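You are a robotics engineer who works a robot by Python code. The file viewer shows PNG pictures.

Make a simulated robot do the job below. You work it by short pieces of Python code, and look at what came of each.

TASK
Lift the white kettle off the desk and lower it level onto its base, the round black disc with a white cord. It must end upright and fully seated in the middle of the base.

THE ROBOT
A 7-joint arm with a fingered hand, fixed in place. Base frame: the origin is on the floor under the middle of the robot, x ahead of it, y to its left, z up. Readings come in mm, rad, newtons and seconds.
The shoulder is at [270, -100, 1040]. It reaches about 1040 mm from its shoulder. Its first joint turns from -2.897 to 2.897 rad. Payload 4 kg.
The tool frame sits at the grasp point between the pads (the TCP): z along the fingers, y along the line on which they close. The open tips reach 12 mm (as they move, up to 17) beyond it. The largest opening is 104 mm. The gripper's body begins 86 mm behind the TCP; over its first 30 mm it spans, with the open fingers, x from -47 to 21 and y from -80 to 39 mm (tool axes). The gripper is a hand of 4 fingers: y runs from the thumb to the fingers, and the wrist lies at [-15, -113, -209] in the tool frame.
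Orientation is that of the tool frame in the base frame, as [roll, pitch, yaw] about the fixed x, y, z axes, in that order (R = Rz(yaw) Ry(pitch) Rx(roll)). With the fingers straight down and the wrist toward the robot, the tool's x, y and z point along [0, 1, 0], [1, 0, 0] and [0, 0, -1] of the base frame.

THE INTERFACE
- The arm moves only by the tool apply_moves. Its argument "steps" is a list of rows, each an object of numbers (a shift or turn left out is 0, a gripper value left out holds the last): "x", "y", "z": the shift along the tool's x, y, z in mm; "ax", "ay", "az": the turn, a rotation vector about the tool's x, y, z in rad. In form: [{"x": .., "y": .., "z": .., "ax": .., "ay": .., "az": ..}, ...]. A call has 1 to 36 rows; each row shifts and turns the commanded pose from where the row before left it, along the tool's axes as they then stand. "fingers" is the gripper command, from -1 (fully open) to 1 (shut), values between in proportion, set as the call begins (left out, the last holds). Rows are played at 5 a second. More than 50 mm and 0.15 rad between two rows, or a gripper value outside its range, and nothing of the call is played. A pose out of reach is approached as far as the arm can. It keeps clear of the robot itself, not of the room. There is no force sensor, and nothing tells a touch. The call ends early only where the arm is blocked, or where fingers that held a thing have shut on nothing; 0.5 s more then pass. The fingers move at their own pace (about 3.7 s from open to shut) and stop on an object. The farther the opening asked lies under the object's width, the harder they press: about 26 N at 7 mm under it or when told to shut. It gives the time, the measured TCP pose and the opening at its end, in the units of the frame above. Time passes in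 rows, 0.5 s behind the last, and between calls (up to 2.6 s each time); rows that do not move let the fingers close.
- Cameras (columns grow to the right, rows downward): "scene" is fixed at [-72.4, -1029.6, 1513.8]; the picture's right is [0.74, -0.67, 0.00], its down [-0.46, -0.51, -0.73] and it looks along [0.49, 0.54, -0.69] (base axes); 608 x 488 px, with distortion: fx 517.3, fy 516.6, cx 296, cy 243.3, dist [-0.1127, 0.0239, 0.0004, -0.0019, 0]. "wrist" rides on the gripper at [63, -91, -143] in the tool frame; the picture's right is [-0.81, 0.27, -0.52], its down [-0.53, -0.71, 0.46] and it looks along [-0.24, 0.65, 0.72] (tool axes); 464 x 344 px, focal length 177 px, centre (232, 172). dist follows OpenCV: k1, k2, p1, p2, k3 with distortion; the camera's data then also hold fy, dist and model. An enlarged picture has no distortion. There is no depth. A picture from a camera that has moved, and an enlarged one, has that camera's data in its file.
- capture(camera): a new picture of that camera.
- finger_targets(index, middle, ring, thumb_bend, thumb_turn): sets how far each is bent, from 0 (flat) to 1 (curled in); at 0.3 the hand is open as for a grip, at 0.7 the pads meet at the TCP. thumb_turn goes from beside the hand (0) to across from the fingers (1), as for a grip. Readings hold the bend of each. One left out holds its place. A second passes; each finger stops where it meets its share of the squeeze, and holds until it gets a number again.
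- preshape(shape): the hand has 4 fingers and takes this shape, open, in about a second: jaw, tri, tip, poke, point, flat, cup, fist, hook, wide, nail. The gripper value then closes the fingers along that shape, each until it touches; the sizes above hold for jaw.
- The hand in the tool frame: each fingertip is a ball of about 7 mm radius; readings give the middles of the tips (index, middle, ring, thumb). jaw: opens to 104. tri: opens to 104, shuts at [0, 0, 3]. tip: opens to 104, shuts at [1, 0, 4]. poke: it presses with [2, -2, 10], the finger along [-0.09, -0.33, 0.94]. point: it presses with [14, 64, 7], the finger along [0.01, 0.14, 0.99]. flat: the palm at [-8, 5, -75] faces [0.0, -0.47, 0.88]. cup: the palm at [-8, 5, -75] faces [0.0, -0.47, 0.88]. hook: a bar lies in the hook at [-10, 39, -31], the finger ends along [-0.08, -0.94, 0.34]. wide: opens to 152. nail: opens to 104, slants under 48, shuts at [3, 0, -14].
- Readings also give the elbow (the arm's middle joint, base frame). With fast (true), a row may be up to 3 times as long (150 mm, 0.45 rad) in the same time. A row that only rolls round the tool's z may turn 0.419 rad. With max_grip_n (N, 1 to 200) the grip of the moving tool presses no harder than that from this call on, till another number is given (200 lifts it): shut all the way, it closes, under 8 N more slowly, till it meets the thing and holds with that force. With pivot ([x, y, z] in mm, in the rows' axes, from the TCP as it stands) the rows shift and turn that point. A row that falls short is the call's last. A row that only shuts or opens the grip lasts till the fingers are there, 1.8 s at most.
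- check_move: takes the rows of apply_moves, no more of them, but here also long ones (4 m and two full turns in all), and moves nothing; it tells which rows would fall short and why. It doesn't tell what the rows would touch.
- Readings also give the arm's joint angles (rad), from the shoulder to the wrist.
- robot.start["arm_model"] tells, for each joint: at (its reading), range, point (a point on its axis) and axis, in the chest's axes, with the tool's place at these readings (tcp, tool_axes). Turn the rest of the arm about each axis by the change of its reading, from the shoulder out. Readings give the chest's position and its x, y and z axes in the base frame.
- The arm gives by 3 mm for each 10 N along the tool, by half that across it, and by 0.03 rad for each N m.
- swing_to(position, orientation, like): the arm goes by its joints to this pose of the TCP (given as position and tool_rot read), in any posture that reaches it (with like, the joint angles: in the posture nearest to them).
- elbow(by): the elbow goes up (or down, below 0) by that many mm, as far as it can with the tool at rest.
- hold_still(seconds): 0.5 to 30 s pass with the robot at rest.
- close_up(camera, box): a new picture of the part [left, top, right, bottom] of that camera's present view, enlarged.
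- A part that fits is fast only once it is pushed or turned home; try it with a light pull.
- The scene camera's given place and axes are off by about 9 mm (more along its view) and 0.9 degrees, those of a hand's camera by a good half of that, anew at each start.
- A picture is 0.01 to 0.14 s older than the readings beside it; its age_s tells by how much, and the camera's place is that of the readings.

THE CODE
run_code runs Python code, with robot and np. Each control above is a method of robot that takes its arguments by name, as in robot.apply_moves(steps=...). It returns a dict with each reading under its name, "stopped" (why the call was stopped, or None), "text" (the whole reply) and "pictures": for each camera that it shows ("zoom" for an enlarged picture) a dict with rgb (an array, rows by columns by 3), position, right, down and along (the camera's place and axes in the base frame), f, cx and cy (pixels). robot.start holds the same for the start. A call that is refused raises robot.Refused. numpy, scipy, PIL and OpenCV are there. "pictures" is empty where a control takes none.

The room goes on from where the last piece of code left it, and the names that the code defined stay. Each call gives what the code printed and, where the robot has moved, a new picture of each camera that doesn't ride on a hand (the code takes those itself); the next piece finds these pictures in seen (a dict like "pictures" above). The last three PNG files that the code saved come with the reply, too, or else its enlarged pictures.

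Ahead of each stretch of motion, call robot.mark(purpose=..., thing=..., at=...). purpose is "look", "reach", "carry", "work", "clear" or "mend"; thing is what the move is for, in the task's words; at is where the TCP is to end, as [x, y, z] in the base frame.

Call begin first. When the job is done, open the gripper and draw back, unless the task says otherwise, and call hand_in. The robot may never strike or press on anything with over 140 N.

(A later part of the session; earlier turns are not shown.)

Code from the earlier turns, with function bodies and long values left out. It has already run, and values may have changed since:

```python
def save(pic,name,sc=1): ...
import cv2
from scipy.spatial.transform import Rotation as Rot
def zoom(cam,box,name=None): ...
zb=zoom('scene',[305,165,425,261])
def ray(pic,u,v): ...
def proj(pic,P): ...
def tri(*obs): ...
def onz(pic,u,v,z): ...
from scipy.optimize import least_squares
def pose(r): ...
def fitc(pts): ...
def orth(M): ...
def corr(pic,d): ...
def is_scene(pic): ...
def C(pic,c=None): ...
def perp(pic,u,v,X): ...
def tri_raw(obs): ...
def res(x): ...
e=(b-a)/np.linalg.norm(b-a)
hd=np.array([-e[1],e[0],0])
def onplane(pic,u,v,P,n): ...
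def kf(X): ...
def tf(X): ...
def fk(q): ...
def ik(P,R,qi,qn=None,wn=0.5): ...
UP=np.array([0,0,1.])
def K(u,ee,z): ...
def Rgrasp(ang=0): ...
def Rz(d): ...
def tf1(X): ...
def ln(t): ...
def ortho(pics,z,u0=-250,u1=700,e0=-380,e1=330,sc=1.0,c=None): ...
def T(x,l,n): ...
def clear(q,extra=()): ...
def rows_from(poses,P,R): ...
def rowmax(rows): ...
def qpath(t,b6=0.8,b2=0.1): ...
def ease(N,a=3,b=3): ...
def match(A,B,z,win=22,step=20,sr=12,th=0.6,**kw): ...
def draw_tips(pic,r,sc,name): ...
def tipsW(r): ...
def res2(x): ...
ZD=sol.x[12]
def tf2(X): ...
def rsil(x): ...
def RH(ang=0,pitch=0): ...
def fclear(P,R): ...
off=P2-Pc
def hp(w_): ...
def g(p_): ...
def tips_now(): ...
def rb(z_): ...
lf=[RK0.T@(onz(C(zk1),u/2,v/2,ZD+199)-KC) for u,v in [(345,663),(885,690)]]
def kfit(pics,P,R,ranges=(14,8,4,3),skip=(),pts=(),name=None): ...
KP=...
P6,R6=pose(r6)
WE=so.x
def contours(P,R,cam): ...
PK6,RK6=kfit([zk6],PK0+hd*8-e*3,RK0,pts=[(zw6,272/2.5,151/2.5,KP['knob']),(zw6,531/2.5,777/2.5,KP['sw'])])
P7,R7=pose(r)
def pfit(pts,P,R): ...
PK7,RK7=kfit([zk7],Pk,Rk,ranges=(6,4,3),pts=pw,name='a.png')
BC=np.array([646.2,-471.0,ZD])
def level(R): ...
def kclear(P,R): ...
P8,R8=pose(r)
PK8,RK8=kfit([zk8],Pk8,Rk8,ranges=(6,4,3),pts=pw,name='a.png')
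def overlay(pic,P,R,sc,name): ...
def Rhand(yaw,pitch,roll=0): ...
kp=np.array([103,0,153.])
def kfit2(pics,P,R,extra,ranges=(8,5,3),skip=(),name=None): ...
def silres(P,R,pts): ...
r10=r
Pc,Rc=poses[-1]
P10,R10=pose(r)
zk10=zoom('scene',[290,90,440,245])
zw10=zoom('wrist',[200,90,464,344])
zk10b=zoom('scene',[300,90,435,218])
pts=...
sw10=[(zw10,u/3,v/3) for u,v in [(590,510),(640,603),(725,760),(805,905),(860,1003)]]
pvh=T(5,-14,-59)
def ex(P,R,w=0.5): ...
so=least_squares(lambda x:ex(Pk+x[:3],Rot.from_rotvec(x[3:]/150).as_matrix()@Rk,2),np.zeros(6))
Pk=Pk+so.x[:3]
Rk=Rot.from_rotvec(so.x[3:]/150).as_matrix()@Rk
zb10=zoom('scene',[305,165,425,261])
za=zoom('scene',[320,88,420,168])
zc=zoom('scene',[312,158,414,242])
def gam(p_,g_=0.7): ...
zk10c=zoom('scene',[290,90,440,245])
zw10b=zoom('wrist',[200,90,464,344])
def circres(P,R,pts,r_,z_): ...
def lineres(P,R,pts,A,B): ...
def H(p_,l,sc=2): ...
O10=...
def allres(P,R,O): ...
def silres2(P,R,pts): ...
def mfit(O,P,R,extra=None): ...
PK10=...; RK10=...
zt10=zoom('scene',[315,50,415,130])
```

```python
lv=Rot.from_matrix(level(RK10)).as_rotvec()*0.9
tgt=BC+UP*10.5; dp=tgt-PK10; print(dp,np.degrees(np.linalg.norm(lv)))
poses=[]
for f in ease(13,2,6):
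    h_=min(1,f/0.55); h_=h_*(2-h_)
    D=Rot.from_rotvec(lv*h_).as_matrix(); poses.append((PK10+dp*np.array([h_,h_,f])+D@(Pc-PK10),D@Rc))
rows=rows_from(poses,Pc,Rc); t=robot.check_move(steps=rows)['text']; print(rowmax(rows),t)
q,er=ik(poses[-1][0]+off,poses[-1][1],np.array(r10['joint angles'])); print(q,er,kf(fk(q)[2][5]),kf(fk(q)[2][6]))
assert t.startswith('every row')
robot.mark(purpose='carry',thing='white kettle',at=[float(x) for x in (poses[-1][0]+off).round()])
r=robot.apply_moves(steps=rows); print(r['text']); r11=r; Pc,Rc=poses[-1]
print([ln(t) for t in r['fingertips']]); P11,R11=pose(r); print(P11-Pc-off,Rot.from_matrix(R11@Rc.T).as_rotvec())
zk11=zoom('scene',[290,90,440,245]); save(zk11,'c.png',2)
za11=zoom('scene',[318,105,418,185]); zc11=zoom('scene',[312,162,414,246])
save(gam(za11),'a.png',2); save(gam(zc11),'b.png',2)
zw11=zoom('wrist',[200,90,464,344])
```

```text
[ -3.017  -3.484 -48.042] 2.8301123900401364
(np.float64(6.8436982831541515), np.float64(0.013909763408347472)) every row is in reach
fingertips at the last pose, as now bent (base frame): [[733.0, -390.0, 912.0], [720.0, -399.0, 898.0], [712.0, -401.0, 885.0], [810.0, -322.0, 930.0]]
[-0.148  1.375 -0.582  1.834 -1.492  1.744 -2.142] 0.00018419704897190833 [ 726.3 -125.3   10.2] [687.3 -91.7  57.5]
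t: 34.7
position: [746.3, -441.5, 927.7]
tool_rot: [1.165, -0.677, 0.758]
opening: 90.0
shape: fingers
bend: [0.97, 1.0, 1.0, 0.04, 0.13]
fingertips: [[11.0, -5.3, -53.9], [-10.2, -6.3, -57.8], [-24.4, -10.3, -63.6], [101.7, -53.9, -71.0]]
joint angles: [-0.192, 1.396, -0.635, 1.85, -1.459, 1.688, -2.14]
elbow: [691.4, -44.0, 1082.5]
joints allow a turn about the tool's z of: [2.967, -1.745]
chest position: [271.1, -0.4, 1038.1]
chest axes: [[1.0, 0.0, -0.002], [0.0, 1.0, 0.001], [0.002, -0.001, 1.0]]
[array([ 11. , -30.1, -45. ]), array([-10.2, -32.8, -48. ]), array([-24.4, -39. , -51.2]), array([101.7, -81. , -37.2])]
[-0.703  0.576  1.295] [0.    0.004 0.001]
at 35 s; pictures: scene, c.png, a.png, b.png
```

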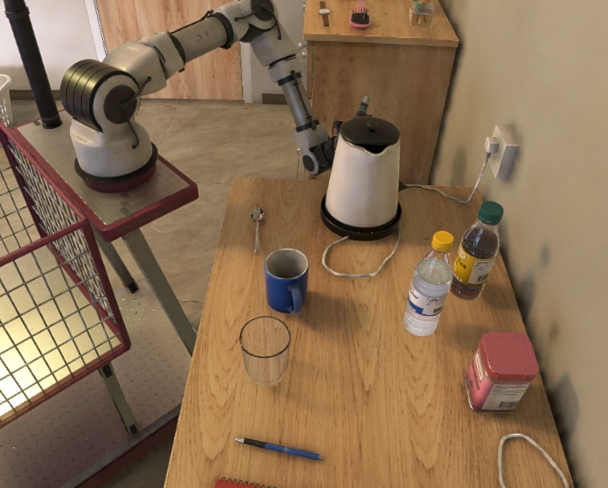

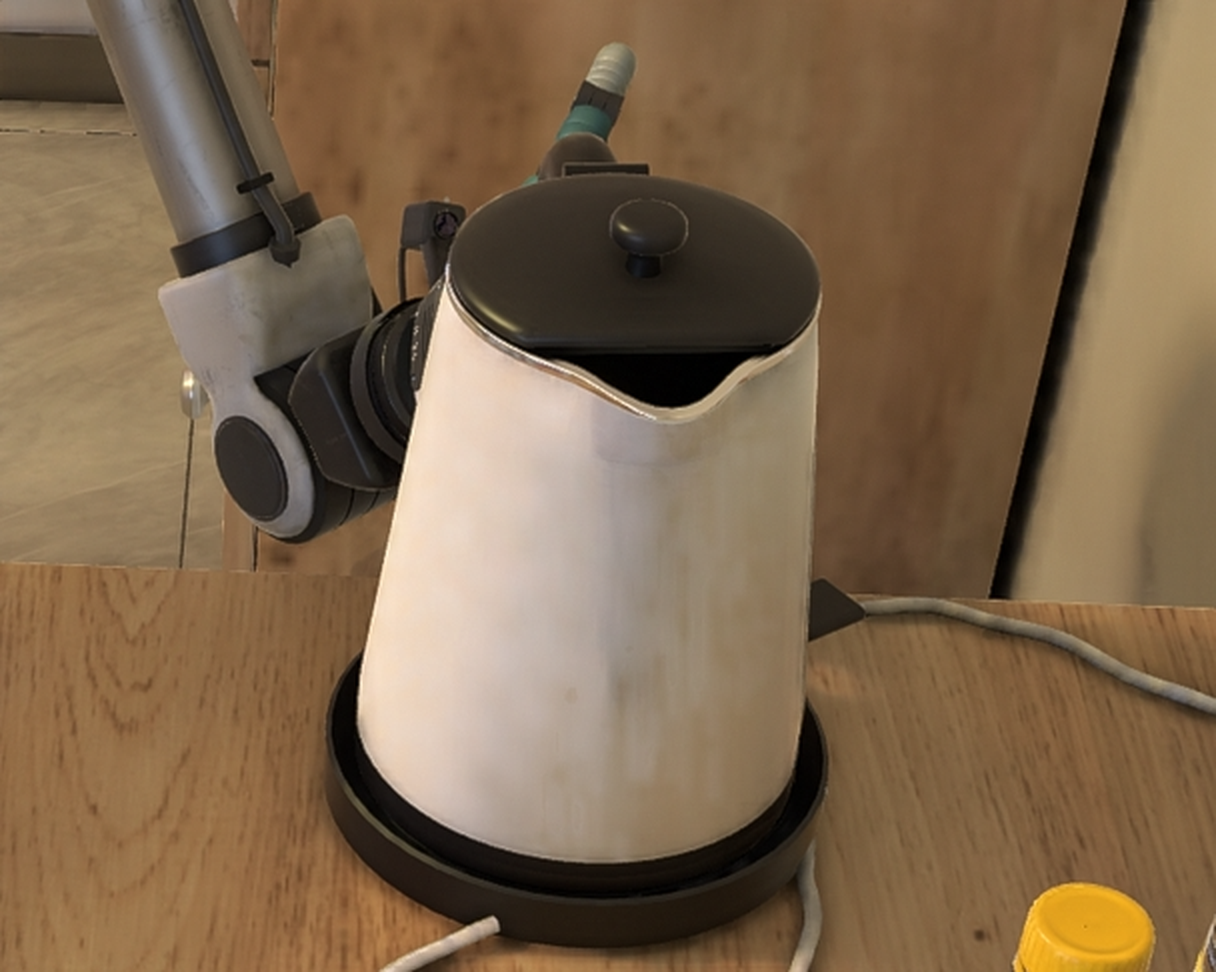

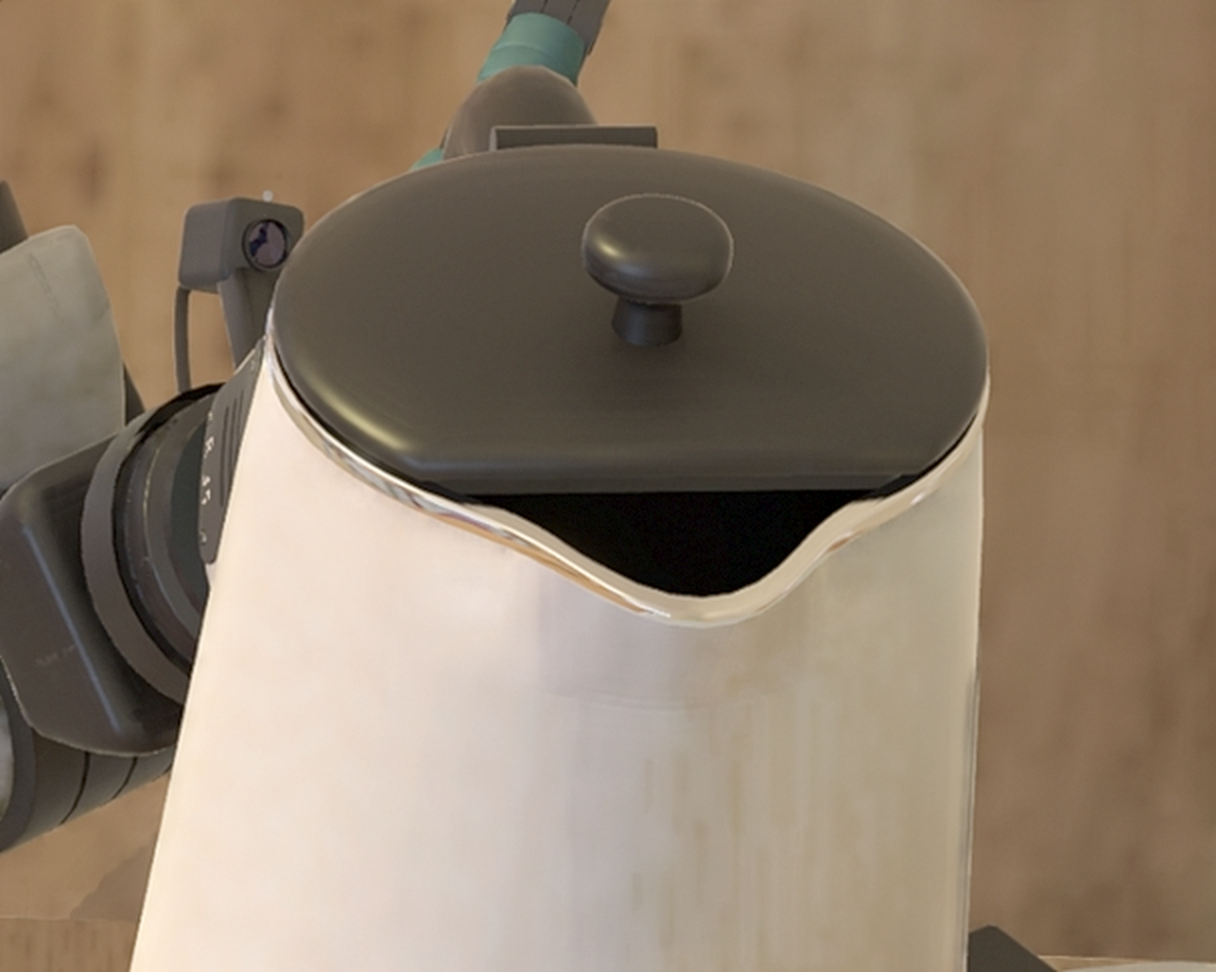

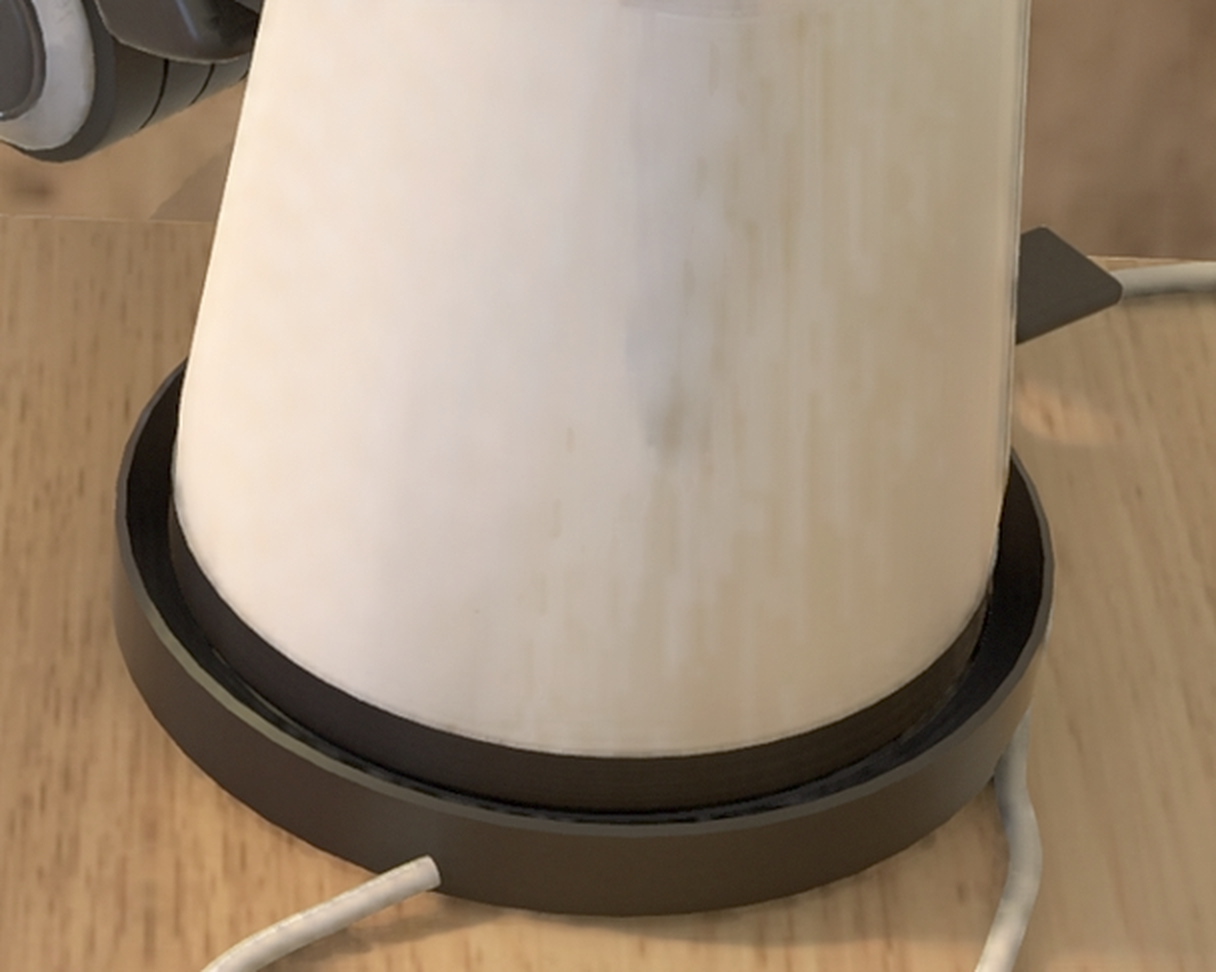

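```python
O11=dict(pts=[(za11,658/2,248/2,KP['knob']),(za11,495/2,143/2,KP['h-']),(za11,656/2,141/2,KP['h+']),(zc11,1123/2,291/2,KP['sw'])],
 white=H(zc11,[(180,528),(225,607),(300,672),(420,727),(540,752),(620,758),(740,748),(850,714),(940,658),(985,595)]),
 foot=H(zc11,[(290,718),(400,771),(520,802),(620,809),(740,799),(840,768)]),
 sil=H(za11,[(248,420),(215,570),(175,755),(137,950),(983,450),(978,650),(970,880)])+H(zc11,[(207,270),(1020,200)]),
 front=H(za11,[(480,478),(680,476),(860,474)]),wsil=[])
PK11,RK11=mfit(O11,BC+UP*11,level(RK10)@RK10,lambda P,R:0.6*(P+R@kp-P11-R11@T(6.5,-8.8,-58.7)))
print('pivot in hand',ln(R11.T@(PK11+RK11@kp-P11)),'axes',[ln(100*R11.T@RK11[:,i]) for i in (0,2)])
print([ (ln(R_.T@(Pk_+Rk_@kp-P_)),[ln(100*R_.T@Rk_[:,i]) for i in (0,2)]) for P_,R_,Pk_,Rk_ in ((P6,R6,PK6,RK6),(P7,R7,PK7,RK7),(P8,R8,PK8,RK8))])
overlay(zw11,PK11,RK11,3,'b.png')
```

```text
{'pts': [-0.3, -0.1, -0.6, 0.3, -0.2, 0.2, 0.4, -0.4, 0.1, 1.0, 0.5, 1.5], 'white': [1.7, 1.2, 0.7, -0.0, -0.7, -0.7, -0.6, -0.2, 1.2, 2.0], 'foot': [-0.3, -1.1, -1.3, -1.5, -1.1, -0.7], 'sil': [0.5, 0.0, -0.4, -1.0, 0.2, 0.0, -0.0, -0.5, -0.1], 'front': [-1.0, -0.9, -0.8], 'wsil': []}
bottom rel base [-0.3 -0.9 14. ] tilt [-0.14  0.25] yaw 49.7 sd [0.5 0.4 0.4 0.3 0.3 0.6]
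pivot in hand [  7.3  -9.9 -58.2] axes [array([ 77.7, -62.7,  -5.6]), array([62.5, 77.8, -6.2])]
[(array([ 10.1,  -4.2, -59.5]), [array([  0.5, -99.9,   4. ]), array([100. ,   0.5,   0.4])]), (array([  8.3,   0.2, -61.8]), [array([ 16. , -97.5,  15.1]), array([98. , 17.5,  9. ])]), (array([  9. , -10.1, -58.8]), [array([ 51.1, -85.9,  -3.8]), array([85.9, 51. ,  3.2])])]
at 35 s; pictures: b.png
```

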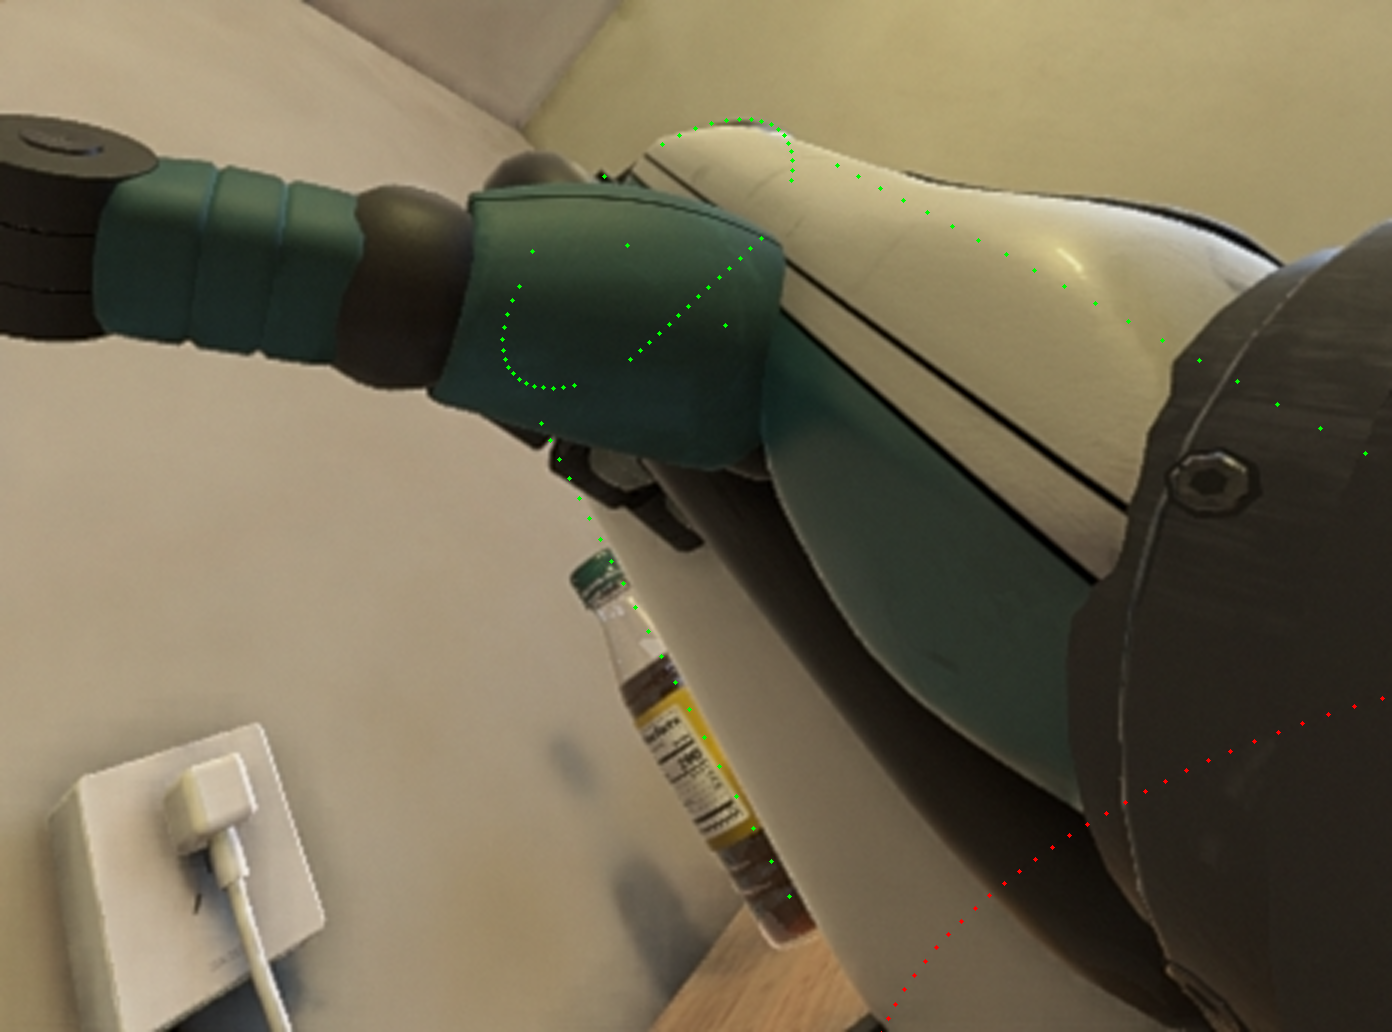

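```python
RKs=level(RK11)@RK11; PKs=np.r_[(PK11[:2]+BC[:2])/2,ZD+11.5]
def relR(phi,ang=0,RK=None):
    RK=RKs if RK is None else RK
    a_,b_,c_=RK.T; ph=np.radians(phi); an=np.radians(ang)
    l0=-a_*np.cos(an)-b_*np.sin(an); n=np.cross(c_,l0); l=l0*np.cos(ph)+c_*np.sin(ph); x=np.cross(l,n)
    return orth(np.array([x,0.882*l-0.471*n,0.471*l+0.882*n]).T)
Rt=relR(30,-2); rv=Rot.from_matrix(Rt@R11.T).as_rotvec(); print(np.degrees(np.linalg.norm(rv)),[ln(100*Rt.T@RKs[:,i]) for i in (0,2)])
pv=PK11+RK11@kp; Pt=PKs+RKs@kp-UP*1.5-Rt@T(8.5,-10,-58.7)
dp=Pt-(pv+Rot.from_rotvec(rv).as_matrix()@(P11-pv)); print(dp)
poses=[(Pc+UP*dp[2]*0.4,Rc),(Pc+UP*dp[2]*0.75,Rc)]
for f in ease(9,3,2):
    D=Rot.from_rotvec(rv*f).as_matrix(); poses.append((pv+dp*np.array([f,f,min(1,0.9+f)])+D@(Pc-pv),D@Rc))
rows=rows_from(poses,Pc,Rc); t=robot.check_move(steps=rows)['text']; print(rowmax(rows),t)
assert t.startswith('every row') and np.linalg.norm(rv)<0.45 and np.linalg.norm(dp)<7
robot.mark(purpose='carry',thing='white kettle',at=[float(x) for x in Pt.round()])
r=robot.apply_moves(steps=rows); print(r['text']); r12=r; Pc,Rc=poses[-1]
print([ln(t) for t in r['fingertips']]); P12,R12=pose(r); print(P12-Pc-off,Rot.from_matrix(R12@Rc.T).as_rotvec())
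zk12=zoom('scene',[290,90,440,245]); save(zk12,'c.png',2)
za12=zoom('scene',[318,105,418,185]); zc12=zoom('scene',[312,162,414,246]); save(gam(zc12),'b.png',2)
def shift(A,B,box):
    x0,y0,x1,y1=box; a=g(A)[y0:y1,x0:x1]; m=cv2.matchTemplate(g(B),a,cv2.TM_CCOEFF_NORMED); i,j=np.unravel_index(m.argmax(),m.shape)
    di=.5*(m[i-1,j]-m[i+1,j])/(m[i-1,j]-2*m[i,j]+m[i+1,j]); dj=.5*(m[i,j-1]-m[i,j+1])/(m[i,j-1]-2*m[i,j]+m[i,j+1])
    return (np.array([j+dj-x0,i+di-y0])*1130/A['f']).round(2),round(float(m.max()),2)
def cmp(a0,c0,a1,c1):
    print('knob',shift(a0,a1,(280,88,380,180)),'spout',shift(a0,a1,(230,240,450,330)),'foot',shift(c0,c1,(170,320,450,390)),'base',shift(c0,c1,(170,420,420,475)),'switch',shift(c0,c1,(505,100,555,165)))
cmp(za11,zc11,za12,zc12)
zw12=zoom('wrist',[200,90,464,344]); overlay(zw12,PKs,RKs,3,'a.png')
```

```text
21.437168044793935 [array([ 50. , -86.5,  -3.5]), array([86.6, 50. ,  0. ])]
[ 0.092 -0.346 -5.303]
(np.float64(2.121341154118909), np.float64(0.057561409951533804)) every row is in reach
fingertips at the last pose, as now bent (base frame): [[737.0, -387.0, 915.0], [730.0, -391.0, 895.0], [726.0, -391.0, 881.0], [803.0, -326.0, 969.0]]
t: 37.1
position: [748.8, -441.3, 922.7]
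tool_rot: [1.088, -1.023, 0.829]
opening: 88.9
shape: fingers
bend: [0.98, 1.0, 1.0, 0.03, 0.13]
fingertips: [[11.7, -5.7, -55.1], [-10.2, -6.3, -57.8], [-25.2, -9.8, -61.6], [101.7, -53.9, -71.0]]
joint angles: [-0.176, 1.278, -0.548, 1.817, -1.358, 1.571, -2.035]
elbow: [683.8, -47.5, 1129.4]
joints allow a turn about the tool's z of: [2.793, -2.094]
chest position: [271.2, -0.5, 1038.1]
chest axes: [[1.0, 0.0, -0.002], [0.0, 1.0, 0.001], [0.002, -0.001, 1.0]]
[array([ 11.7, -31. , -45.9]), array([-10.2, -32.8, -48. ]), array([-25.2, -37.7, -49.7]), array([101.7, -81. , -37.2])]
[-0.133 -0.261  1.742] [-0.016  0.022  0.005]
knob (array([-1.57, -1.43]), 0.99) spout (array([-1.85, -1.44]), 1.0) foot (array([-0.9 , -2.78]), 0.99) base (array([ 0.02, -0.02]), 1.0) switch (array([-1.09, -2.96]), 0.91)
at 37 s; pictures: scene, c.png, b.png, a.png
```

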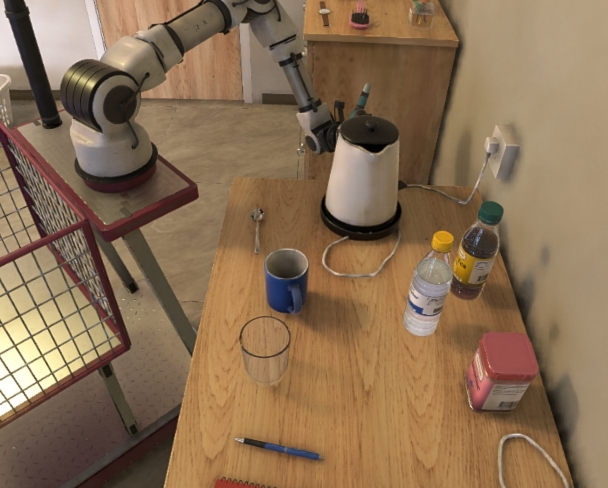

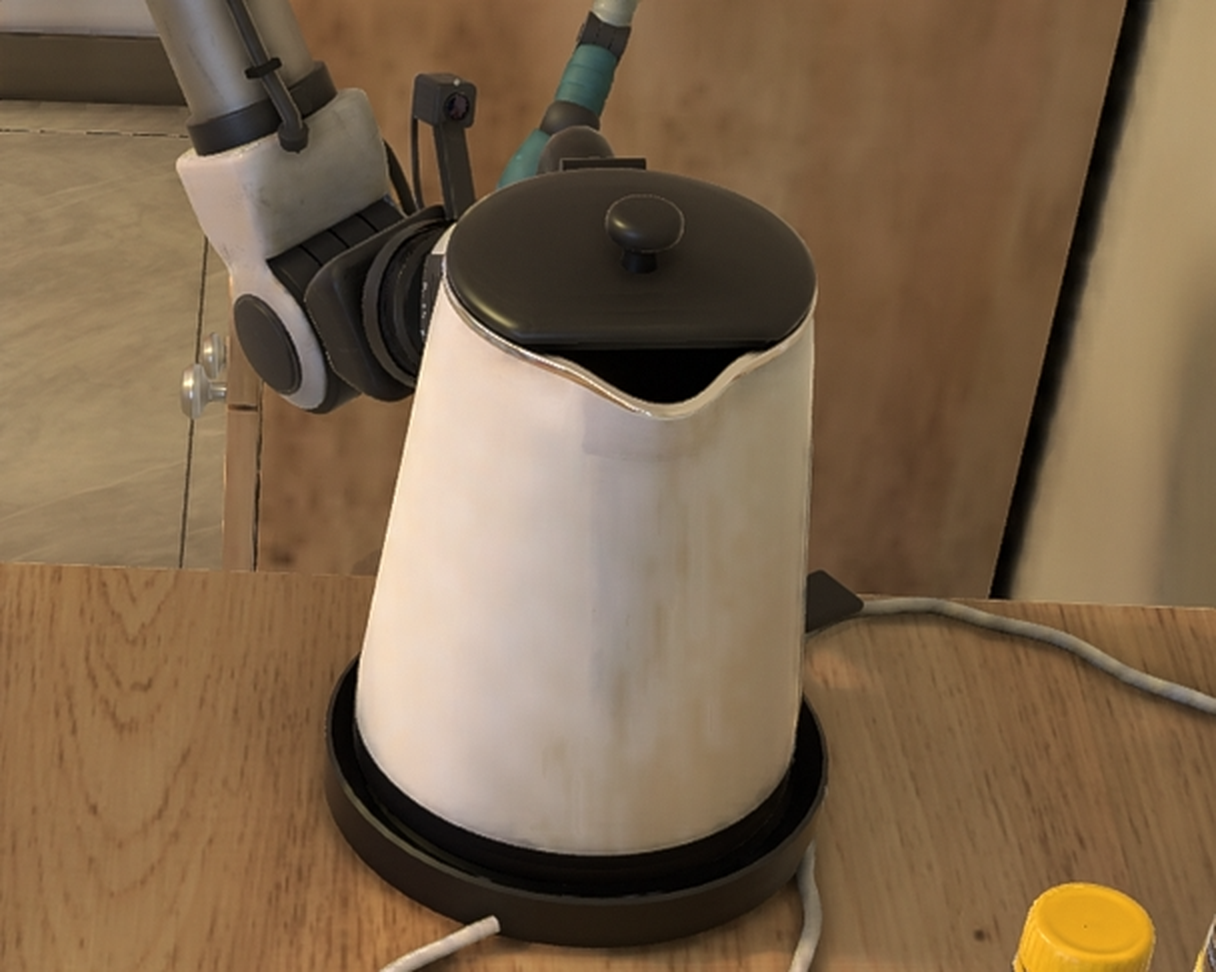

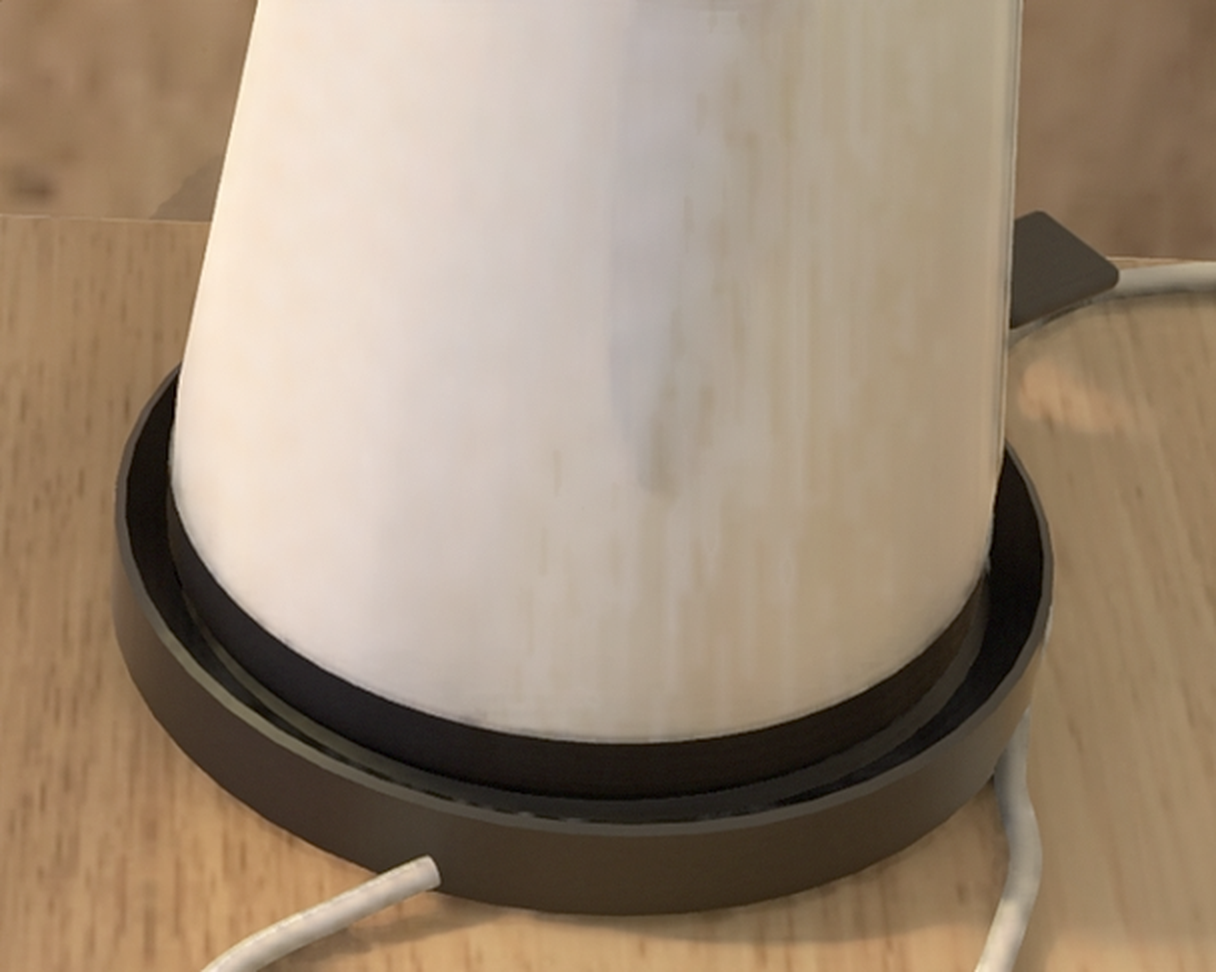

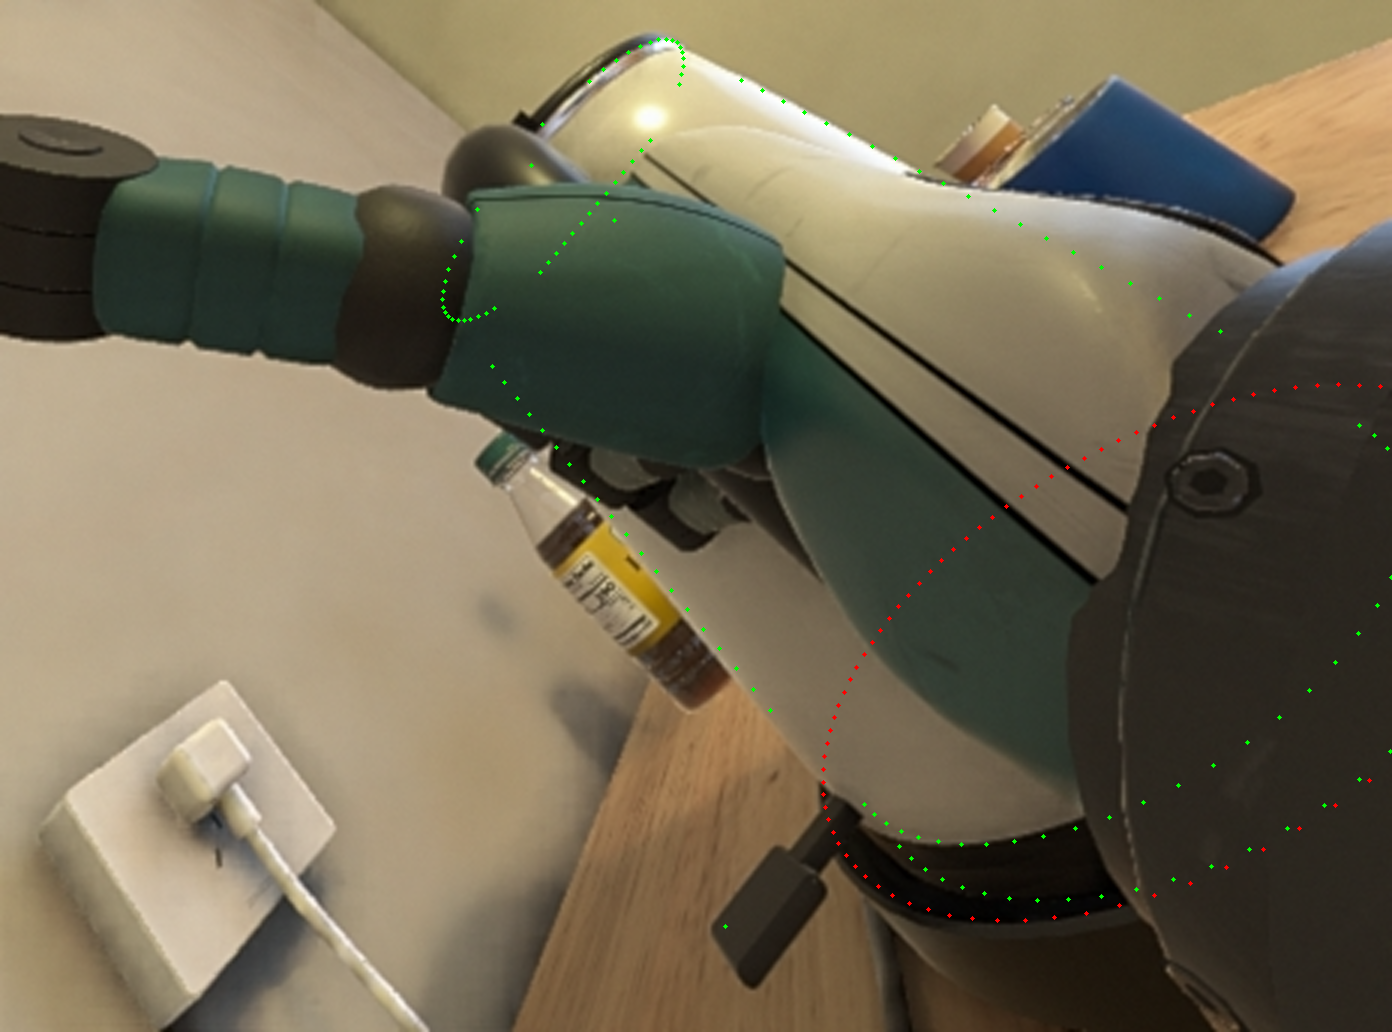

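```python
zw12b=zoom('wrist',[295,255,415,344]); save(gam(zw12b,0.5),'a.png',2.5)
save(gam(za12),'b.png',2)
def shifted(O,maps):
    out={}
    for k,l in O.items():
        out[k]=[]
        for o in l:
            if id(o[0]) not in maps: continue
            p_,fn=maps[id(o[0])]; du,dv=fn(o[1],o[2]); out[k].append((p_,o[1]+du,o[2]+dv)+tuple(o[3:]))
    return out
ka=za11['f']/1130; kc=zc11['f']/1130
O12=shifted(O11,{id(za11):(za12,lambda u,v:(-1.5*ka,(-2.3+0.9*min(1,(v-70)/60))*ka)),id(zc11):(zc12,lambda u,v:(-0.95*kc,-2.8*kc))})
O12['pts']+=[(zw12,711/3,927/3,KP['sw']),(zw12,527/3,116/3,KP['h-'])]
PK12,RK12=mfit(O12,PK11,RK11)
print('pivot in hand',ln(R12.T@(PK12+RK12@kp-P12)),'axes',[ln(100*R12.T@RK12[:,i]) for i in (0,2)])
```

```text
{'pts': [-0.6, 0.2, -0.6, 0.7, -0.6, 0.2, 0.7, -0.9, 0.1, 1.4, 0.1, 1.7, -0.7, 0.4, -0.7, -0.8, 0.3, -0.6], 'white': [2.0, 1.4, 0.8, -0.1, -0.7, -0.7, -0.5, 0.0, 1.5, 2.2], 'foot': [-0.2, -1.1, -1.3, -1.4, -0.9, -0.4], 'sil': [0.6, 0.2, -0.0, -0.6, 0.5, 0.1, -0.1, -0.2, 0.3], 'front': [-1.1, -1.0, -0.9], 'wsil': []}
bottom rel base [ 4.9 -1.4 13.9] tilt [-0.7   0.04] yaw 49.2 sd [0.4 0.3 0.3 0.3 0.3 0.6]
pivot in hand [ 13.3  -9.7 -59.7] axes [array([ 53.1, -84.7,  -2.4]), array([84.7, 53.1, -0.4])]
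at 37 s; pictures: a.png, b.png
```

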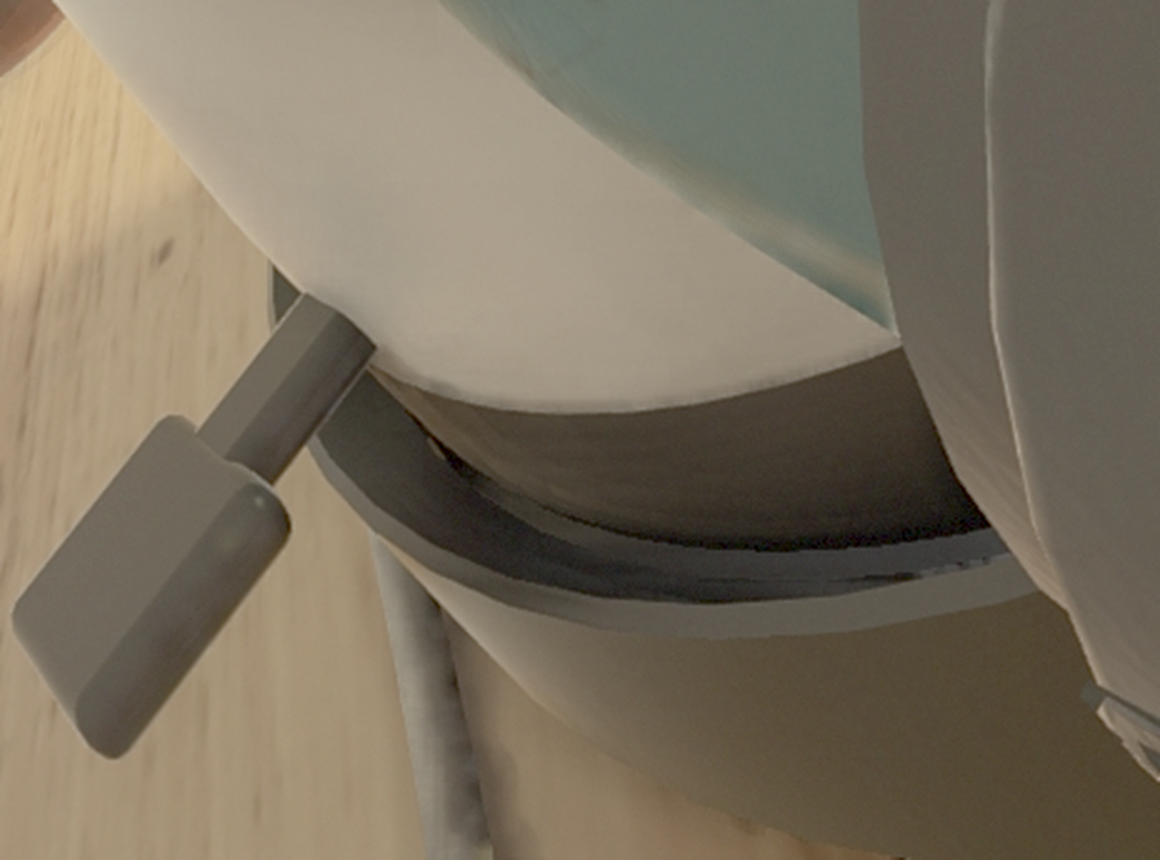

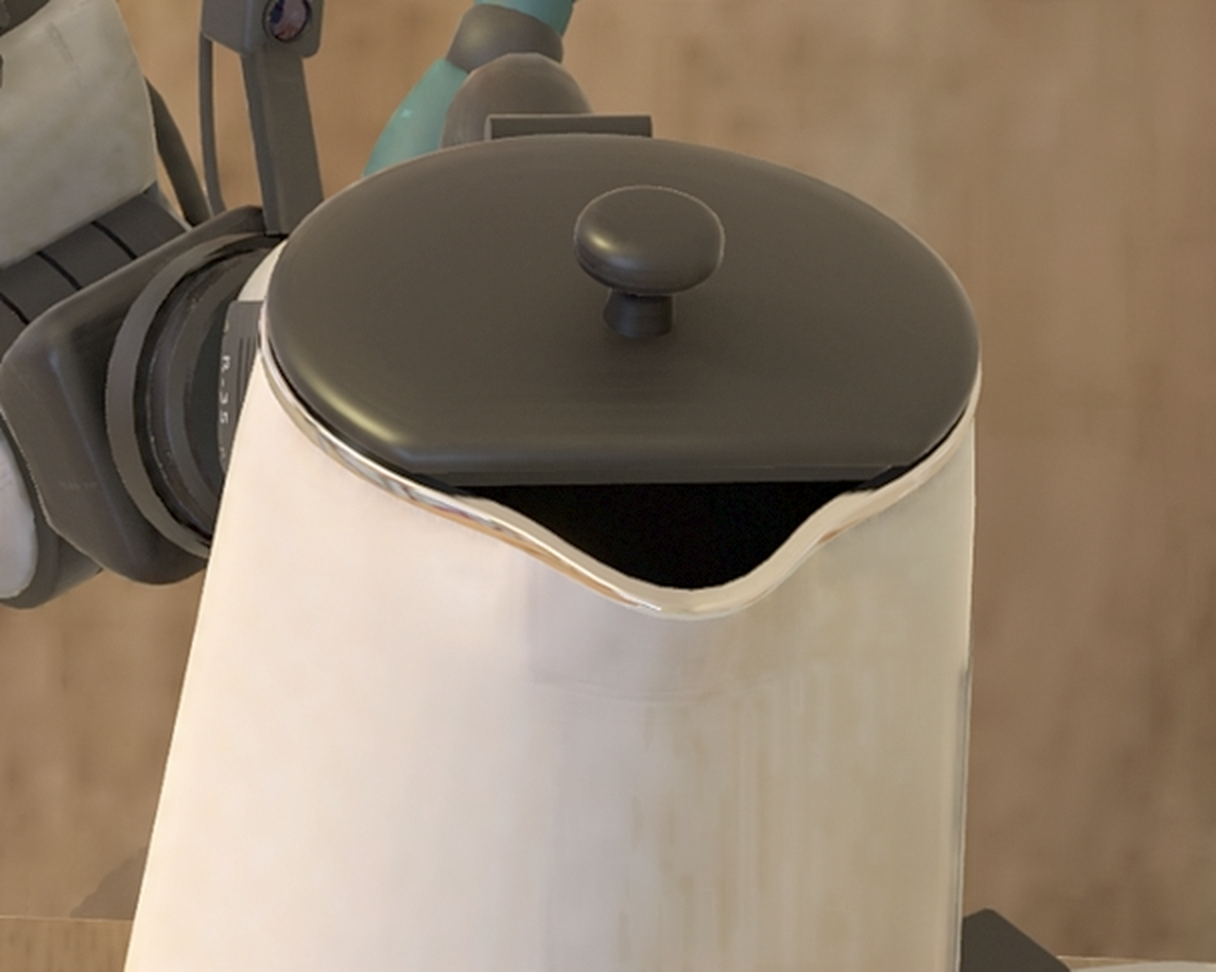

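```python
pv=PK12+RK12@kp; nax=R12@T(0,0,1); rv=-nax*np.radians(3.5)
print((Rot.from_rotvec(rv).as_matrix()@R12@T(0,1,0))[2],(R12@T(0,1,0))[2])
dp=-hd*3.3+e*1.3+UP*1.0
poses=[]
for f in ease(4,1,1):
    D=Rot.from_rotvec(rv*f).as_matrix(); poses.append((pv+dp*f+D@(Pc-pv),D@Rc))
rows=rows_from(poses,Pc,Rc)
robot.mark(purpose='carry',thing='white kettle',at=[float(x) for x in (poses[-1][0]+off).round()])
r=robot.apply_moves(steps=rows); print(r['text']); r13=r; Pc,Rc=poses[-1]
P13,R13=pose(r); print(P13-Pc-off,Rot.from_matrix(R13@Rc.T).as_rotvec())
za13=zoom('scene',[318,105,418,185]); zc13=zoom('scene',[312,162,414,246]); save(gam(zc13,0.55),'b.png',2)
cmp(za11,zc11,za13,zc13)
zw13b=zoom('wrist',[295,255,415,344]); save(gam(zw13b,0.5),'a.png',2.5)
zw13=zoom('wrist',[200,90,464,344]); save(zw13,'c.png',3)
```

```text
0.5718629673246499 0.5207306781585118
t: 38.3
position: [747.9, -444.5, 924.2]
tool_rot: [1.095, -0.969, 0.812]
opening: 88.4
shape: fingers
bend: [0.99, 1.0, 1.0, 0.03, 0.13]
fingertips: [[11.6, -7.7, -55.6], [-10.2, -6.3, -57.8], [-24.3, -10.0, -63.4], [101.7, -53.9, -71.0]]
joint angles: [-0.175, 1.299, -0.564, 1.817, -1.37, 1.592, -2.051]
elbow: [686.3, -46.8, 1120.7]
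joints allow a turn about the tool's z of: [2.793, -2.094]
chest position: [271.2, -0.3, 1038.1]
chest axes: [[1.0, 0.0, -0.002], [0.0, 1.0, 0.0009], [0.002, -0.0009, 1.0]]
[0.803 0.244 1.32 ] [-0.007  0.021 -0.007]
knob (array([-1.54, -1.18]), 0.98) spout (array([-1.78, -1.19]), 1.0) foot (array([-1.15, -2.55]), 1.0) base (array([0.  , 0.01]), 1.0) switch (array([-1.08, -2.71]), 0.91)
at 38 s; pictures: scene, b.png, a.png, c.png
```

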